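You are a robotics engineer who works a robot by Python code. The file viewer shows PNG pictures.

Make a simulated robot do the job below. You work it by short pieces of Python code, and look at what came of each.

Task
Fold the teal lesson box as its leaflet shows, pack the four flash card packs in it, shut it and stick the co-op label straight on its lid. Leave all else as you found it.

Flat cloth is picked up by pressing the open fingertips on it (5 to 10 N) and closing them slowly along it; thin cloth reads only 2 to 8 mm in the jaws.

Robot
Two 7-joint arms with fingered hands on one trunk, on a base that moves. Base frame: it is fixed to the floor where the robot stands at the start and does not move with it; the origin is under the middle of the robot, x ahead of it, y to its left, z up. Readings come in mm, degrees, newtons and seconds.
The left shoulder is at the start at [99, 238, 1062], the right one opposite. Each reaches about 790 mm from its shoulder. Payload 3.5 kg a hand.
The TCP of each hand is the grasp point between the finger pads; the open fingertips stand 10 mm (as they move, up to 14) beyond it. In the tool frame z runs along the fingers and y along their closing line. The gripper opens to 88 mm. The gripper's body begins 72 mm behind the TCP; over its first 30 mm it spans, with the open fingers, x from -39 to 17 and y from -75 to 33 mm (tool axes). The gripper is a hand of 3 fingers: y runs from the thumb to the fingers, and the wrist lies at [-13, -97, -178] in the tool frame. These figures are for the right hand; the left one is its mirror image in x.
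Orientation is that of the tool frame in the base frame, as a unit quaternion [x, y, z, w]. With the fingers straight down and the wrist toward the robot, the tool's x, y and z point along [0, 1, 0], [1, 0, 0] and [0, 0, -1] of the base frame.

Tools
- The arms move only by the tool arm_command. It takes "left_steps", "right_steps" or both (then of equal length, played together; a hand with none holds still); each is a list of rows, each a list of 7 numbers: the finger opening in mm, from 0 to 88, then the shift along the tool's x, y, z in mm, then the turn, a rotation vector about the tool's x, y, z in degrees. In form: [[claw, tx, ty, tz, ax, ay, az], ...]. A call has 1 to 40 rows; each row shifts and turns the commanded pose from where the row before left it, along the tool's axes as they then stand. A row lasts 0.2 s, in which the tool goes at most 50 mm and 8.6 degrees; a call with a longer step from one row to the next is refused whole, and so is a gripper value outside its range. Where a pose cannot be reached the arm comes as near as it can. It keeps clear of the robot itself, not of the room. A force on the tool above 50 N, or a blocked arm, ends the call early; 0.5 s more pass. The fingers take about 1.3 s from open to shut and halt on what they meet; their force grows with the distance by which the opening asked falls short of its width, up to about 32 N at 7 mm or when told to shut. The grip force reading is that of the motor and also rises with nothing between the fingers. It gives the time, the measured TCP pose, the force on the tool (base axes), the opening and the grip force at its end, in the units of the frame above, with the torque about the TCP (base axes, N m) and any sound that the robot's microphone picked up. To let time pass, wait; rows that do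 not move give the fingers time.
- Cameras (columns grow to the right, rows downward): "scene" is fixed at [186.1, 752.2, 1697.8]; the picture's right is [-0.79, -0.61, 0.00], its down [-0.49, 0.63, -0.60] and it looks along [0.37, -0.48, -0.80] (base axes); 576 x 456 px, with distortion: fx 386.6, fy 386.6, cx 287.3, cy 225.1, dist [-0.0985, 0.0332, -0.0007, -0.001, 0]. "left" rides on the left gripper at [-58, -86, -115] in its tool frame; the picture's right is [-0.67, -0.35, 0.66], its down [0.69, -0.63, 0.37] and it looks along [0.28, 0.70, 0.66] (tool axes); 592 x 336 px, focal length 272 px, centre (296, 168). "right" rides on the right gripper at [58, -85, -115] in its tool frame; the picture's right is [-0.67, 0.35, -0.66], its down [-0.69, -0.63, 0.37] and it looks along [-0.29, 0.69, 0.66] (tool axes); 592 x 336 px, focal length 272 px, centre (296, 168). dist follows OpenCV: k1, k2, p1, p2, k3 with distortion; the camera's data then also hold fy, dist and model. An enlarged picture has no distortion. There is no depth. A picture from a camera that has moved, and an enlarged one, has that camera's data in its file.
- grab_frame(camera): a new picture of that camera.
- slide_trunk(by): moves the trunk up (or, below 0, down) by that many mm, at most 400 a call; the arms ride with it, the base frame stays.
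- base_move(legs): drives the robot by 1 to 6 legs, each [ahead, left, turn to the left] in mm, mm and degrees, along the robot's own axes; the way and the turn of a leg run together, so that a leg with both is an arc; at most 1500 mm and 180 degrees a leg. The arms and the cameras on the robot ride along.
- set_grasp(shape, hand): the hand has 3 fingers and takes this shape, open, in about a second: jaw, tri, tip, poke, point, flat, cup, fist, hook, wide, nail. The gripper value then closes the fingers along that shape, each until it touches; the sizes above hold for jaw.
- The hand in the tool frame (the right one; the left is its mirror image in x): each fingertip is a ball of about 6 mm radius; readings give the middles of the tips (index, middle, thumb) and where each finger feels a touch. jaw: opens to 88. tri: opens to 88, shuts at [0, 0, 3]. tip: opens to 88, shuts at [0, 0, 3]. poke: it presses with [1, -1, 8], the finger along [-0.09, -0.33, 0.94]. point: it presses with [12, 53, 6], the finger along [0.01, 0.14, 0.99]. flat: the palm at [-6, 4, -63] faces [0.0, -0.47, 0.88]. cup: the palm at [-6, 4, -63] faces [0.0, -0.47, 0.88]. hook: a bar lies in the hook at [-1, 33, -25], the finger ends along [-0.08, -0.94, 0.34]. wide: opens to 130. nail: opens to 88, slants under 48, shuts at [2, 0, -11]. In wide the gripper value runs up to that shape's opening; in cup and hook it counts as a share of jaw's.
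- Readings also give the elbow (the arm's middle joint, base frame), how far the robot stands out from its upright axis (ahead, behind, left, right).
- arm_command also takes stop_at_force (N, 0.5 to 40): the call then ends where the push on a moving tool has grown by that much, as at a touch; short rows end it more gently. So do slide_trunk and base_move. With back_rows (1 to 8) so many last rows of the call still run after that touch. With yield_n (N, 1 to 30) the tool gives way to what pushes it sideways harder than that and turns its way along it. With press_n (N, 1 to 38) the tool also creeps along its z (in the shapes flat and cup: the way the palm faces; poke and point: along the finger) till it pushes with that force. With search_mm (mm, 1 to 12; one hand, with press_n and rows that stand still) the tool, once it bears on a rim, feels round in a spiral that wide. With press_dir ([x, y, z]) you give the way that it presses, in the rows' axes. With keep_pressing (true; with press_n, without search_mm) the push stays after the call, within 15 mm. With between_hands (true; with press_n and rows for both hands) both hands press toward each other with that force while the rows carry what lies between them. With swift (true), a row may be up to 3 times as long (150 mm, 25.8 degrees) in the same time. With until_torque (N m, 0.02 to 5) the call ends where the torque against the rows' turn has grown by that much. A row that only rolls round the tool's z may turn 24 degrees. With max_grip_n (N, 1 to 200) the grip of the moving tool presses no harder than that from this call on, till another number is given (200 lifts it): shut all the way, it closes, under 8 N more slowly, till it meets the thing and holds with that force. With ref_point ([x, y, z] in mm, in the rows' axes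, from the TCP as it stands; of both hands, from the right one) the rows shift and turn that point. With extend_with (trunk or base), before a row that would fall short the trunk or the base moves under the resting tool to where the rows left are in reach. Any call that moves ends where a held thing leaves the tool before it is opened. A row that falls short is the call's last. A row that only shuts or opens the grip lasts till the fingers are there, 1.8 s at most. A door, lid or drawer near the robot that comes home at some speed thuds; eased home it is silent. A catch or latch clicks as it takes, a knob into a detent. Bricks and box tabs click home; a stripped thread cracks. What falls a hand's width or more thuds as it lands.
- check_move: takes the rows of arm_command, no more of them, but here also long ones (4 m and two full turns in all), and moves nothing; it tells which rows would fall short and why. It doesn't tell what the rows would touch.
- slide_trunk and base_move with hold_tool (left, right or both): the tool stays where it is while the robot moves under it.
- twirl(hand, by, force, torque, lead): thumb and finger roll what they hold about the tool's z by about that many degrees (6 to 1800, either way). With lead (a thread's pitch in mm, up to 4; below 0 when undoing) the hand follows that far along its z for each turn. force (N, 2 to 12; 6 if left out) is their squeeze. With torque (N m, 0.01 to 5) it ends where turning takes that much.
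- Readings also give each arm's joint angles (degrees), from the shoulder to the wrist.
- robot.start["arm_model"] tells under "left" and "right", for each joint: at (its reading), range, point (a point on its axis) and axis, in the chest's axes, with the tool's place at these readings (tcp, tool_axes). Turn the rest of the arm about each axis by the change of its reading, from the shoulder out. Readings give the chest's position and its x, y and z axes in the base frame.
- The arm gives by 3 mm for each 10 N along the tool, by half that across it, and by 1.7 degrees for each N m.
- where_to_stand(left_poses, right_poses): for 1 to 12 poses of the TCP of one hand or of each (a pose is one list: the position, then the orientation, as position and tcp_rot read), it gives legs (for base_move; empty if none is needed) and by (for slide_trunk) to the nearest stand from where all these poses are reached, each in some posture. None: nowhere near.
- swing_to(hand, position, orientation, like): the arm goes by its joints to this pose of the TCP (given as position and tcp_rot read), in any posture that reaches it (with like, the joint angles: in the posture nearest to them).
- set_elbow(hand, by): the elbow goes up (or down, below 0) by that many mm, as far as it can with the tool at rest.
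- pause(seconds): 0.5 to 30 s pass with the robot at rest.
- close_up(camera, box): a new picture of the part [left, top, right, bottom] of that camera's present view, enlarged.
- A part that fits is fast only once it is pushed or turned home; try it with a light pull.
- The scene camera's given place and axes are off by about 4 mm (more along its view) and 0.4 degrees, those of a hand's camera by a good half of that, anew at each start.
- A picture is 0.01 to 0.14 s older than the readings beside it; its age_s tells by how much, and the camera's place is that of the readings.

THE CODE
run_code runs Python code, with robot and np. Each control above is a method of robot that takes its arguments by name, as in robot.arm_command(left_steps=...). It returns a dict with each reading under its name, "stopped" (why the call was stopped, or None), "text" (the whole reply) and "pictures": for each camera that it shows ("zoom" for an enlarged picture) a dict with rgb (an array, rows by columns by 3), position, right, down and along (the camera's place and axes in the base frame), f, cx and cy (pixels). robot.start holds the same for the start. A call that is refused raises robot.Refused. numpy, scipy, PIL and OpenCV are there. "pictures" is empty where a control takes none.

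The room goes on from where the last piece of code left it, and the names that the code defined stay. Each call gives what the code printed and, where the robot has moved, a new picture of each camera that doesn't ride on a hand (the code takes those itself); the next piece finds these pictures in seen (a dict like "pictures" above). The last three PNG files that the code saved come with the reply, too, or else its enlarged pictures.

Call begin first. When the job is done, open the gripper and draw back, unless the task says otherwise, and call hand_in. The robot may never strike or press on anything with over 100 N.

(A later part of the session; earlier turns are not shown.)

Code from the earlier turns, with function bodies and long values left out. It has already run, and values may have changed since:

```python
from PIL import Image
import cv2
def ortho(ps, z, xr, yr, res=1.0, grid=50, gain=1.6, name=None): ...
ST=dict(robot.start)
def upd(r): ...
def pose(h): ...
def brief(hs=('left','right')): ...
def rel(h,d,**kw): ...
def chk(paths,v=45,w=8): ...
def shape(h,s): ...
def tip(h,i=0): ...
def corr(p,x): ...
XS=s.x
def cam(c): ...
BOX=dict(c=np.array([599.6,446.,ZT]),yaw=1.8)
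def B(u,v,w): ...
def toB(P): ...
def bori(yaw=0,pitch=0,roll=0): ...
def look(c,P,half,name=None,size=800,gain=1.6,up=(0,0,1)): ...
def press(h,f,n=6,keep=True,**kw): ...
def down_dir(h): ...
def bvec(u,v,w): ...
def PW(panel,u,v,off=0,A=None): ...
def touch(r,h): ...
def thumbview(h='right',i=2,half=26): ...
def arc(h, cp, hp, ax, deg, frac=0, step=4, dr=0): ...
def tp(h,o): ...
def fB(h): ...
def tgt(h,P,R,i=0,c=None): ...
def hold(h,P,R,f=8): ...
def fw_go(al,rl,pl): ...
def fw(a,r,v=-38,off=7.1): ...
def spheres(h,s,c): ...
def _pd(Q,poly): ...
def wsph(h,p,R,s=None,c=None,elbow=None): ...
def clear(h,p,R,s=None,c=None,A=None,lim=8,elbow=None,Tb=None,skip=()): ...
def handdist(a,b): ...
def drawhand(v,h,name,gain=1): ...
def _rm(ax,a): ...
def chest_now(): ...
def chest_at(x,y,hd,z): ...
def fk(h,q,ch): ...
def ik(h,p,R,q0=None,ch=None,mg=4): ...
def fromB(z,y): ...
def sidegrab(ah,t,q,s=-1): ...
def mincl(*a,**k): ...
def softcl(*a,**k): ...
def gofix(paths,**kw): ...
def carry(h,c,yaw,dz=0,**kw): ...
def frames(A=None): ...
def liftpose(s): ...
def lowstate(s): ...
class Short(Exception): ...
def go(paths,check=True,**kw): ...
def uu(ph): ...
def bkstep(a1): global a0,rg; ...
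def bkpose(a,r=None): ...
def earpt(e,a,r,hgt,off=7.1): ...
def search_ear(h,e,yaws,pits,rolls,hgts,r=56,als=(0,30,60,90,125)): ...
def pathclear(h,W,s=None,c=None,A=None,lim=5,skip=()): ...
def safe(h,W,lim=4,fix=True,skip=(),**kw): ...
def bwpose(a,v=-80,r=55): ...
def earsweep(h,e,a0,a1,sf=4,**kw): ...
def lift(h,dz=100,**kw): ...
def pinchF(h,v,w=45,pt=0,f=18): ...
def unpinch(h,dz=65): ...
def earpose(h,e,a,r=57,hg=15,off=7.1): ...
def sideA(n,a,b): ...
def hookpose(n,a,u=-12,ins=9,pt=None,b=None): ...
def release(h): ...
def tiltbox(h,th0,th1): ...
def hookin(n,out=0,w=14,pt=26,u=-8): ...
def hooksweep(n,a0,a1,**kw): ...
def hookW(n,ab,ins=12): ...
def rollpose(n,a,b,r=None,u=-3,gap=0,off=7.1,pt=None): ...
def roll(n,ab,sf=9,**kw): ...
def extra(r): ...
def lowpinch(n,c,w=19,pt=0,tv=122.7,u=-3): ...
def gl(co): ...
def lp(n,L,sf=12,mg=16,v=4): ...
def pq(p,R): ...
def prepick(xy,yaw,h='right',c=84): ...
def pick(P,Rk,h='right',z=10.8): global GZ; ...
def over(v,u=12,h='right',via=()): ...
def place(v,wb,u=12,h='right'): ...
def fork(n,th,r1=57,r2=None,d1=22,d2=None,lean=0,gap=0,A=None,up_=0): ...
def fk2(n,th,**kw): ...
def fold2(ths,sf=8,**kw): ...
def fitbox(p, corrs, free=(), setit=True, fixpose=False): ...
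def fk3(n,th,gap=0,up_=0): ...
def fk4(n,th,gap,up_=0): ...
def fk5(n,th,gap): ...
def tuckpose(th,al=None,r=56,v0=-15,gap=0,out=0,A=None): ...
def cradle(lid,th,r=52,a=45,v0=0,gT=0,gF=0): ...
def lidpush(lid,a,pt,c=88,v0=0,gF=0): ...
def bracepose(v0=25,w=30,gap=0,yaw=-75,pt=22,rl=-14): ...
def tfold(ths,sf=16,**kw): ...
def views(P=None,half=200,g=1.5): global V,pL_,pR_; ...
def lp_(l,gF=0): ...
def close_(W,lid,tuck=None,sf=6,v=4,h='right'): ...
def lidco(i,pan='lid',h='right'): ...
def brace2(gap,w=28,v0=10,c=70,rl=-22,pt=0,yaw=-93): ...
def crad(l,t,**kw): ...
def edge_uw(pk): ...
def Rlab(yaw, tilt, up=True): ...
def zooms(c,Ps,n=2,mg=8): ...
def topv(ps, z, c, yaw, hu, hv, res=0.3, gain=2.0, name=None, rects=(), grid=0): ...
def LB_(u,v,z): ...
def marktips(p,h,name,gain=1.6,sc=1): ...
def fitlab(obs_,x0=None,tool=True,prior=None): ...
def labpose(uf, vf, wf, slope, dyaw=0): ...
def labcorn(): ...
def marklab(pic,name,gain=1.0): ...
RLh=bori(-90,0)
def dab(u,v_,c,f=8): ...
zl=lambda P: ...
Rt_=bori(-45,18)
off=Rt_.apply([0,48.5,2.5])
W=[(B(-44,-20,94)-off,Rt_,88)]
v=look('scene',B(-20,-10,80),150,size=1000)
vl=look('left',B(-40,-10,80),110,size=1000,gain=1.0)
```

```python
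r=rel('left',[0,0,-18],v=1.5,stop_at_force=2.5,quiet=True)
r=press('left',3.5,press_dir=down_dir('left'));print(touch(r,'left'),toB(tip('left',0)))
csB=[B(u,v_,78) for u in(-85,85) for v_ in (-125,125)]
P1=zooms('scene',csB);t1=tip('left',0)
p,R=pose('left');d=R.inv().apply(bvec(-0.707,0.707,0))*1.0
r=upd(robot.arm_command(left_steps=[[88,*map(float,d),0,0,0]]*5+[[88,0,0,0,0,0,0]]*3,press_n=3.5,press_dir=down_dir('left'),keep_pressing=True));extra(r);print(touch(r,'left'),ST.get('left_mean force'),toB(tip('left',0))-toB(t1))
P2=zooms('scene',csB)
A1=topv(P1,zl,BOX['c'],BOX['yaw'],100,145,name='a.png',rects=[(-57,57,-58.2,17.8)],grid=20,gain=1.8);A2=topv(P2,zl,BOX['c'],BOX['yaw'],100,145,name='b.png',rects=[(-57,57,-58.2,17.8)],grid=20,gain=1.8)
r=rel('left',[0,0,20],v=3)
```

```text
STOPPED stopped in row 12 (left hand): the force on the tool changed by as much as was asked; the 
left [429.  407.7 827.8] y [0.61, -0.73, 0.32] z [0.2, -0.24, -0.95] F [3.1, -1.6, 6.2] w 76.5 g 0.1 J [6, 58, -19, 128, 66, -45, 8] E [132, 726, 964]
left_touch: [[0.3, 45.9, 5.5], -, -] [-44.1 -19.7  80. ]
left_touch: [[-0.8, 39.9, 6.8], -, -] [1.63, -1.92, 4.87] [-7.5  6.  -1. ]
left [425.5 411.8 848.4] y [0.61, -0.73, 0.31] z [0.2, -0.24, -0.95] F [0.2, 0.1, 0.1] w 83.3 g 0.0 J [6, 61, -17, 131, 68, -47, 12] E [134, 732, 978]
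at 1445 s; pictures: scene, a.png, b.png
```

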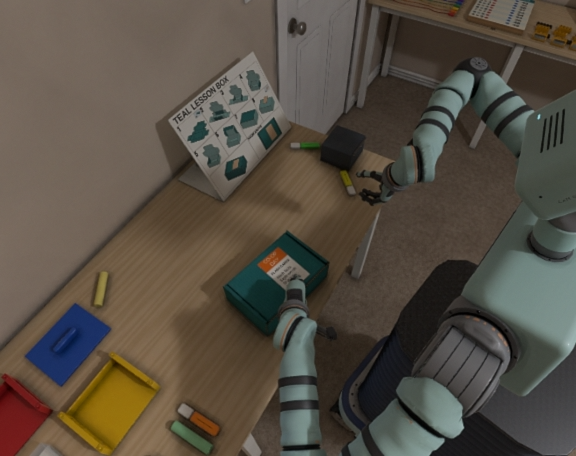

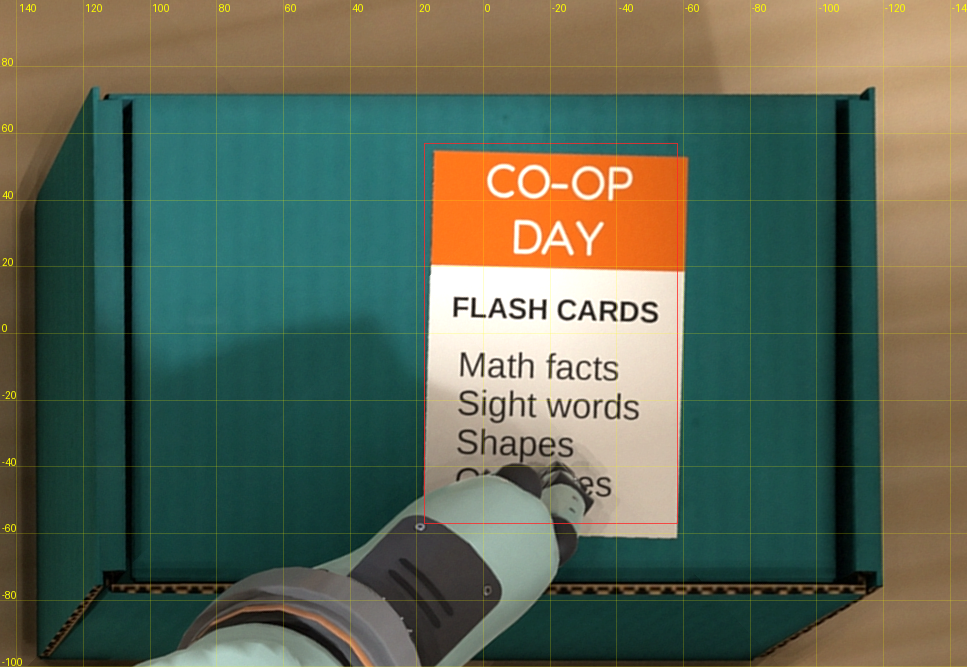

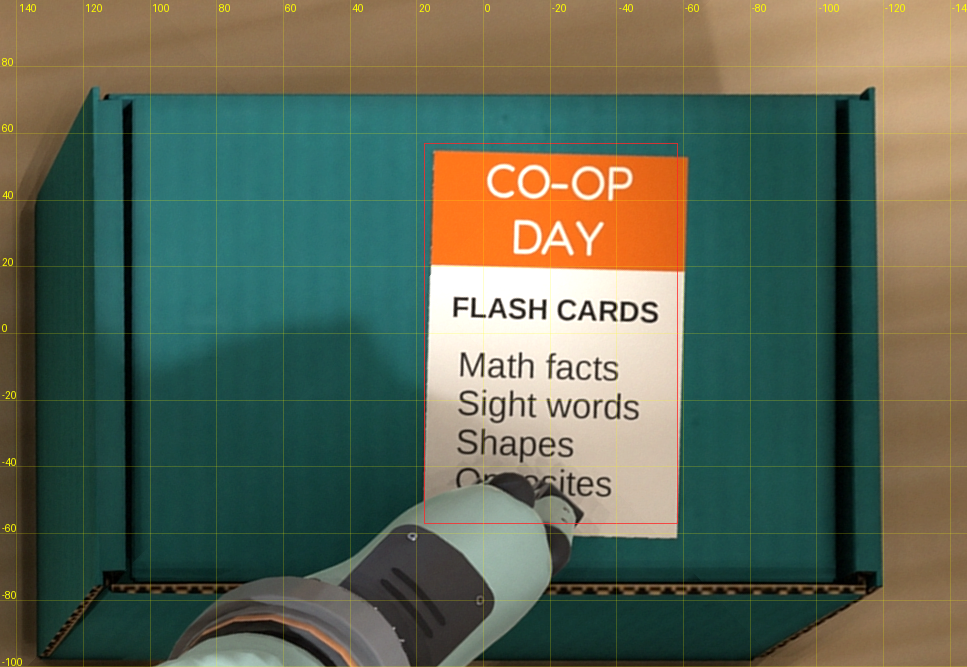

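```python
g1=cv2.cvtColor(A1[140:430,420:700],cv2.COLOR_RGB2GRAY).astype(np.float32);g2=cv2.cvtColor(A2[140:430,420:700],cv2.COLOR_RGB2GRAY).astype(np.float32);print('label shift px',cv2.phaseCorrelate(g1,g2))
p,R=pose('left')
go({'left':[(p+[0,0,70],R,88),(np.array([440,470,1000.]),bori(-70,10),88),(np.array([440,640,1020.]),bori(-72,10),88)]},v=16,w=4)
p,R=pose('right')
go({'right':[(np.array([420,0,1020.]),R,88)]},v=16,hold=3)
r=upd(robot.pause(seconds=5));extra(r)
S1=cam('scene');S0=robot.start['pictures']['scene']
im=Image.new('RGB',(1152*2,912));im.paste(Image.fromarray(np.asarray(S0['rgb']).astype(np.uint8)).resize((1152,912),Image.LANCZOS),(0,0));im.paste(Image.fromarray(np.asarray(S1['rgb']).astype(np.uint8)).resize((1152,912),Image.LANCZOS),(1152,0));im.save('a.png')
v=look('scene',B(0,0,50),175,size=1100,gain=2.0,name='b.png')
topv(zooms('scene',csB),zl,BOX['c'],BOX['yaw'],100,145,name='c.png',rects=[(-57,57,-58.2,17.8)],grid=20,gain=1.8);
```

```text
label shift px ((-0.07072047336714604, 0.05169647175890191), 0.9804086331967954)
left [ 441.8  640.2 1020.7] y [0.22, -0.96, 0.17] z [0.04, -0.17, -0.99] F [0.3, -0.5, 0.4] w 83.3 g 0.0 J [2, 87, 18, 94, 162, -100, -36] E [141, 777, 1125]
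right [ 419.4   -0.2 1019.1] y [-0.42, 0.01, -0.91] z [0.9, -0.09, -0.42] F [0.3, -0.4, 0.4] w 82.3 g 0.1 J [85, 79, -64, 144, 105, -105, -60] E [219, -252, 1194]
at 1457 s; pictures: scene, b.png, c.png
```

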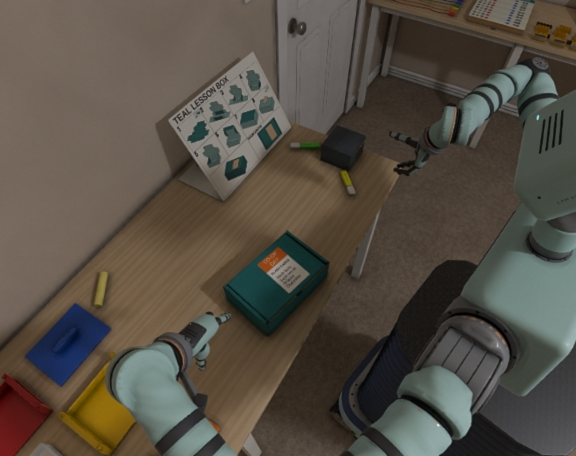

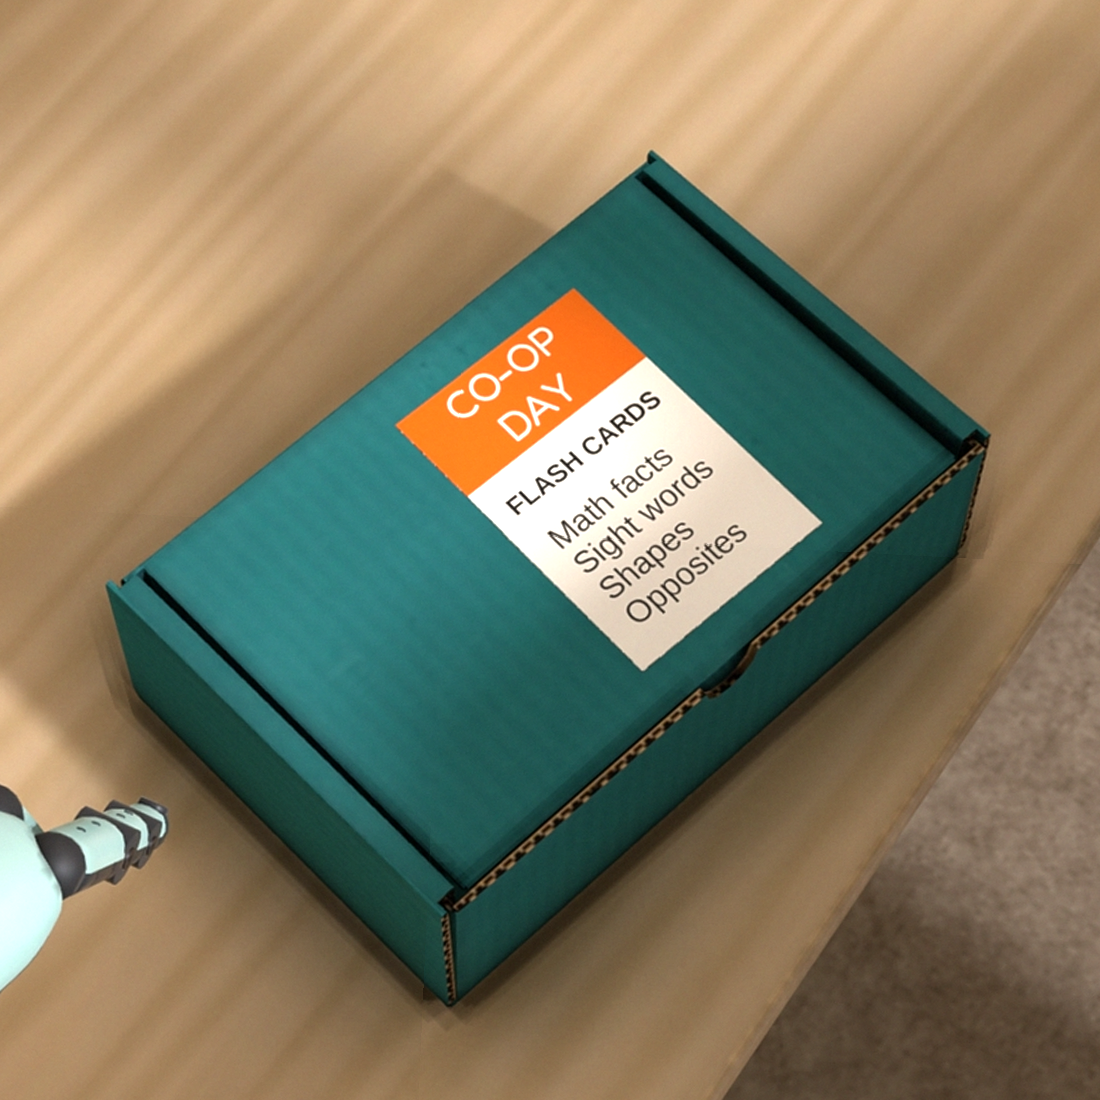

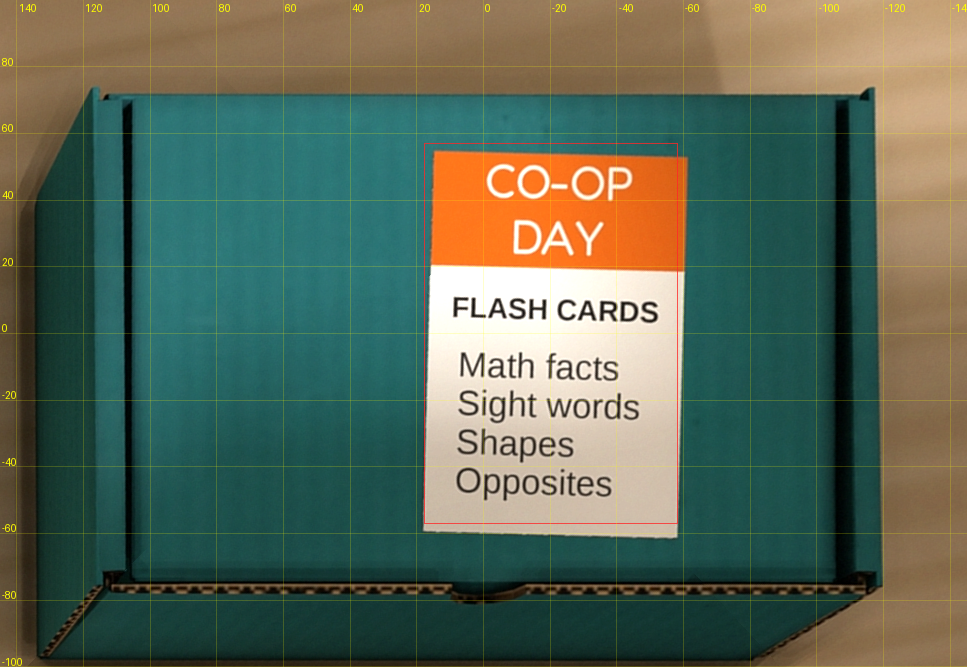

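```python
p,R=pose('left')
W=[(np.array([470,520,1060.]),R,88),(np.array([480,420,1090.]),R,88)]
print(chk({'left':W})[:120]);go({'left':W},v=16)
shape('left','jaw')
S1=cam('scene')
Image.fromarray(np.asarray(S0['rgb']).astype(np.uint8)).resize((1152,912),Image.LANCZOS).save('a.png')
Image.fromarray(np.asarray(S1['rgb']).astype(np.uint8)).resize((1152,912),Image.LANCZOS).save('b.png')
Image.fromarray((np.asarray(S0['rgb'])*0.5+np.asarray(S1['rgb'])*0.5).astype(np.uint8)).resize((1152,912),Image.LANCZOS).save('c.png')
```

```text
every row is in reach
left fingertips at the last pose, as now bent (base frame): [[490.0, 373.0, 1096.0], [484.0, 431.0
left [ 480.6  419.7 1089.3] y [0.22, -0.96, 0.17] z [0.04, -0.17, -0.99] F [0.7, -0.4, -0.1] w 83.3 g 0.0 J [58, 78, -22, 111, 140, -84, -2] E [274, 728, 1135]
left jaw [[-5.6, 48.0, 1.8], [10.2, 45.8, 2.9], [0.7, -48.6, 1.0]] 80.1
at 1462 s; pictures: scene, a.png, b.png, c.png
```

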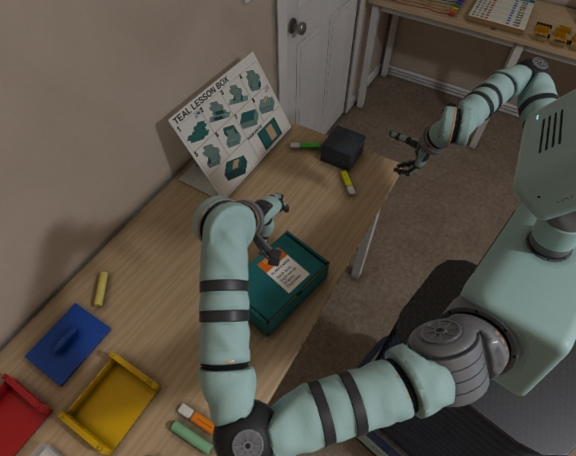

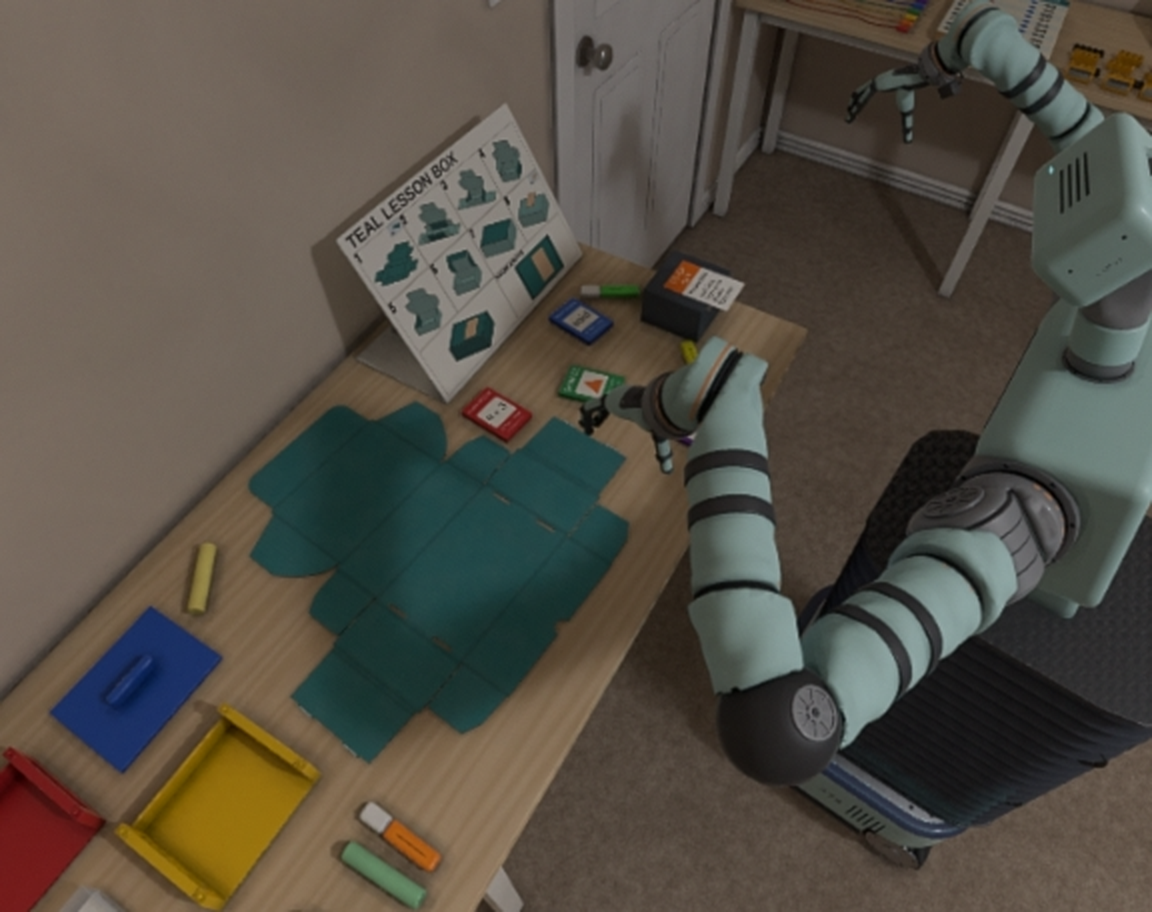

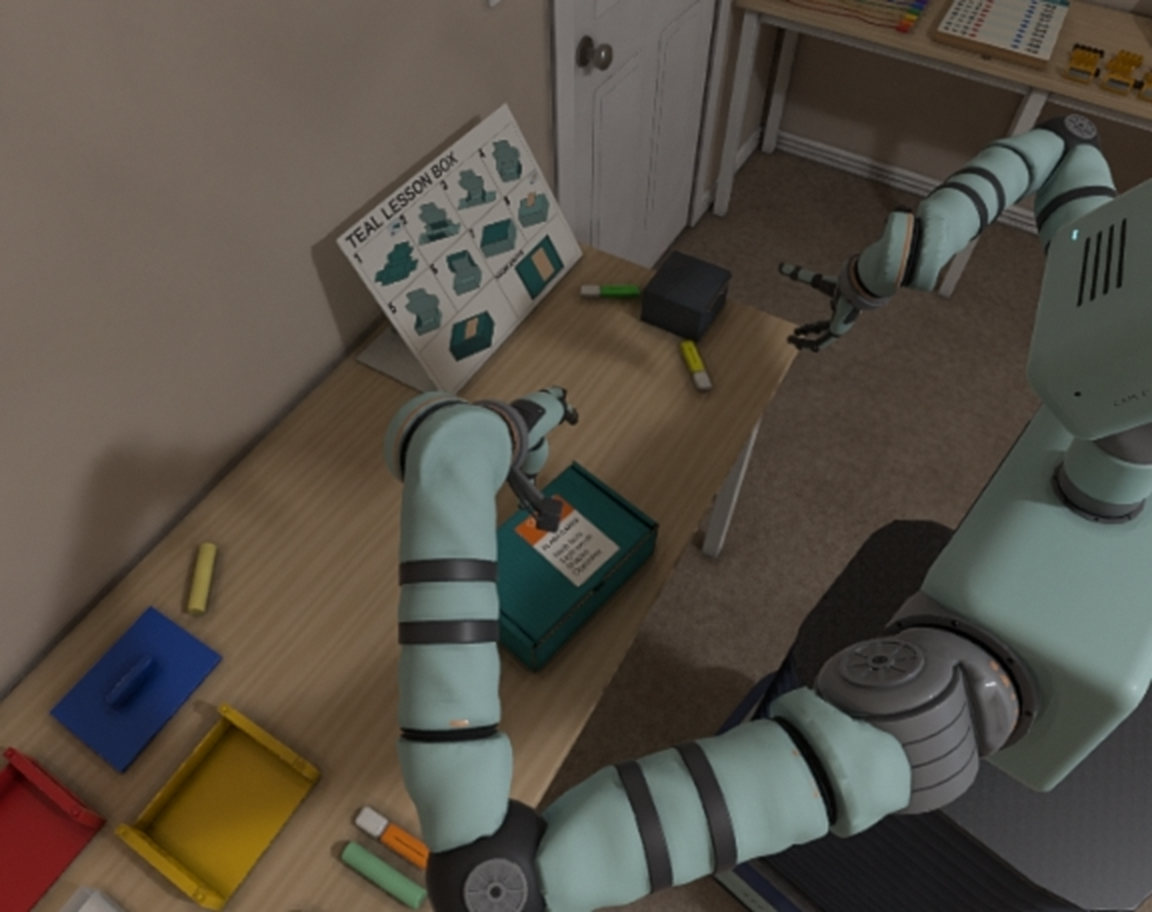

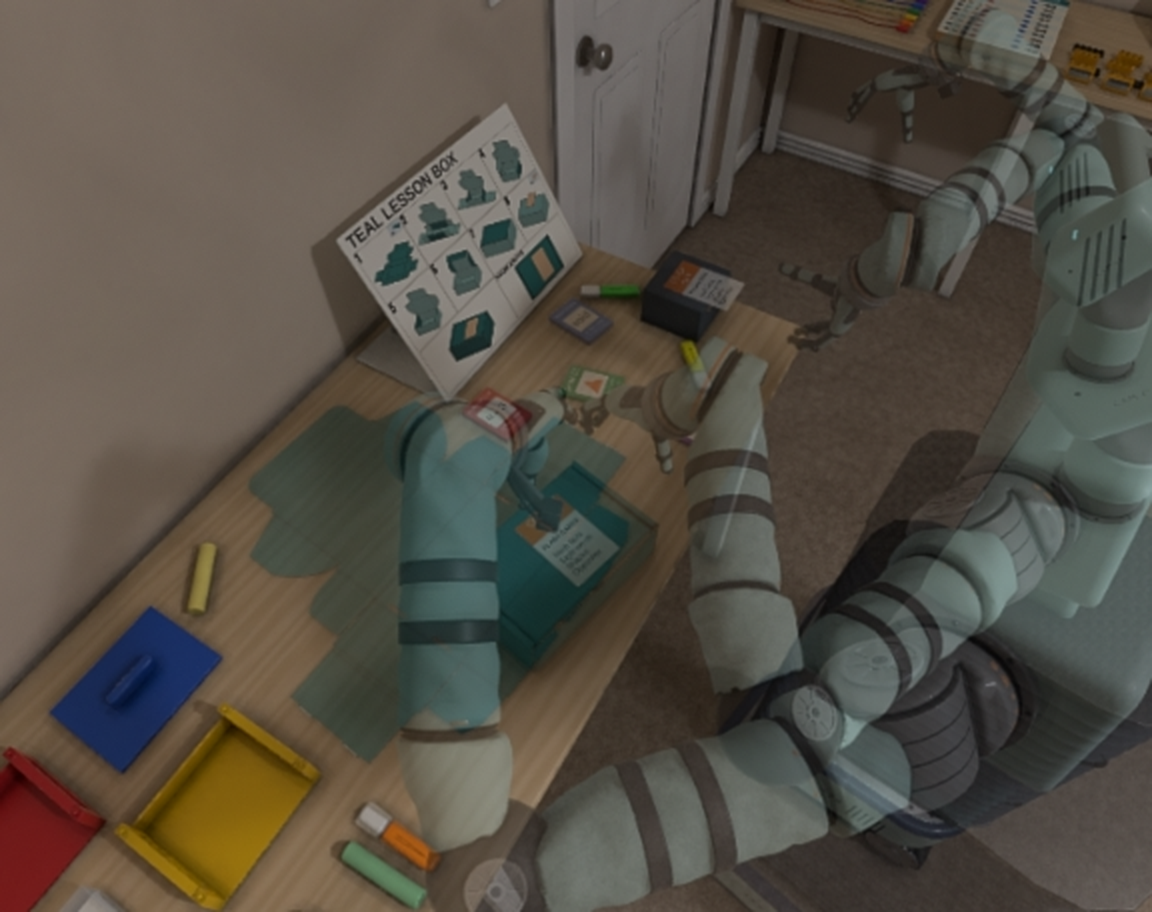

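```python
p,R=pose('left')
go({'left':[(np.array([450,520,1080.]),R,88)]},v=16,quiet=True)
r=upd(robot.base_move(legs=[[-150,0,0]]));print(r['stopped']);brief(('left','right'))
r=upd(robot.pause(seconds=3));extra(r)
S1=cam('scene');S0c=corr(S0,XS)
a=ortho(S0c,772,(350,560),(680,860),res=0.4,grid=20,gain=1.5);b=ortho(S1,772,(350,560),(680,860),res=0.4,grid=20,gain=1.5)
im=Image.new('RGB',(a.width*2,a.height));im.paste(a,(0,0));im.paste(b,(a.width,0));im.save('a.png')
v=look('scene',B(0,0,50),175,size=900,gain=2.0,name='b.png')
```

```text
None
left [ 299.5  534.6 1081.7] y [0.22, -0.96, 0.17] z [0.04, -0.17, -0.99] F [0.2, -0.4, 0.3] w 81.8 g 0.0 J [28, 93, 0, 108, 157, -86, -21] E [32, 779, 1156]
right [ 270.5   11.5 1019.4] y [-0.42, 0.01, -0.91] z [0.9, -0.1, -0.42] F [-0.8, -0.1, 0.6] w 82.3 g 0.1 J [85, 79, -64, 144, 104, -104, -60] E [71, -237, 1198]
at 1471 s; pictures: scene, a.png, b.png
```

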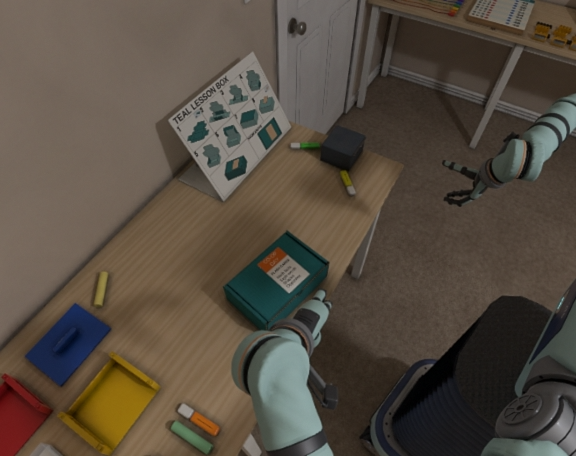

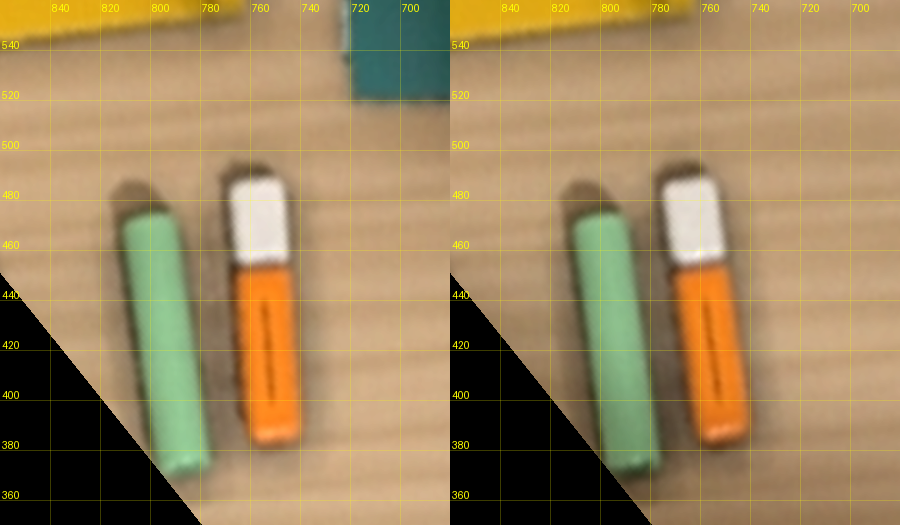

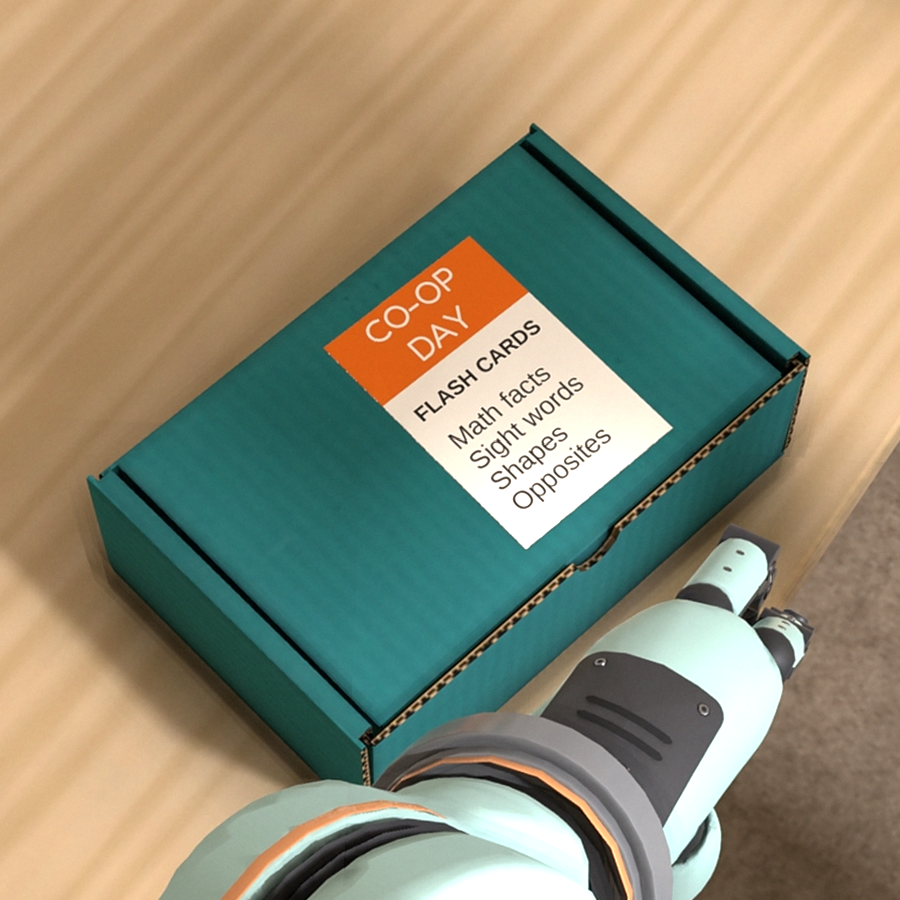

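Request:
hand_in()

```text
Handed in.
```

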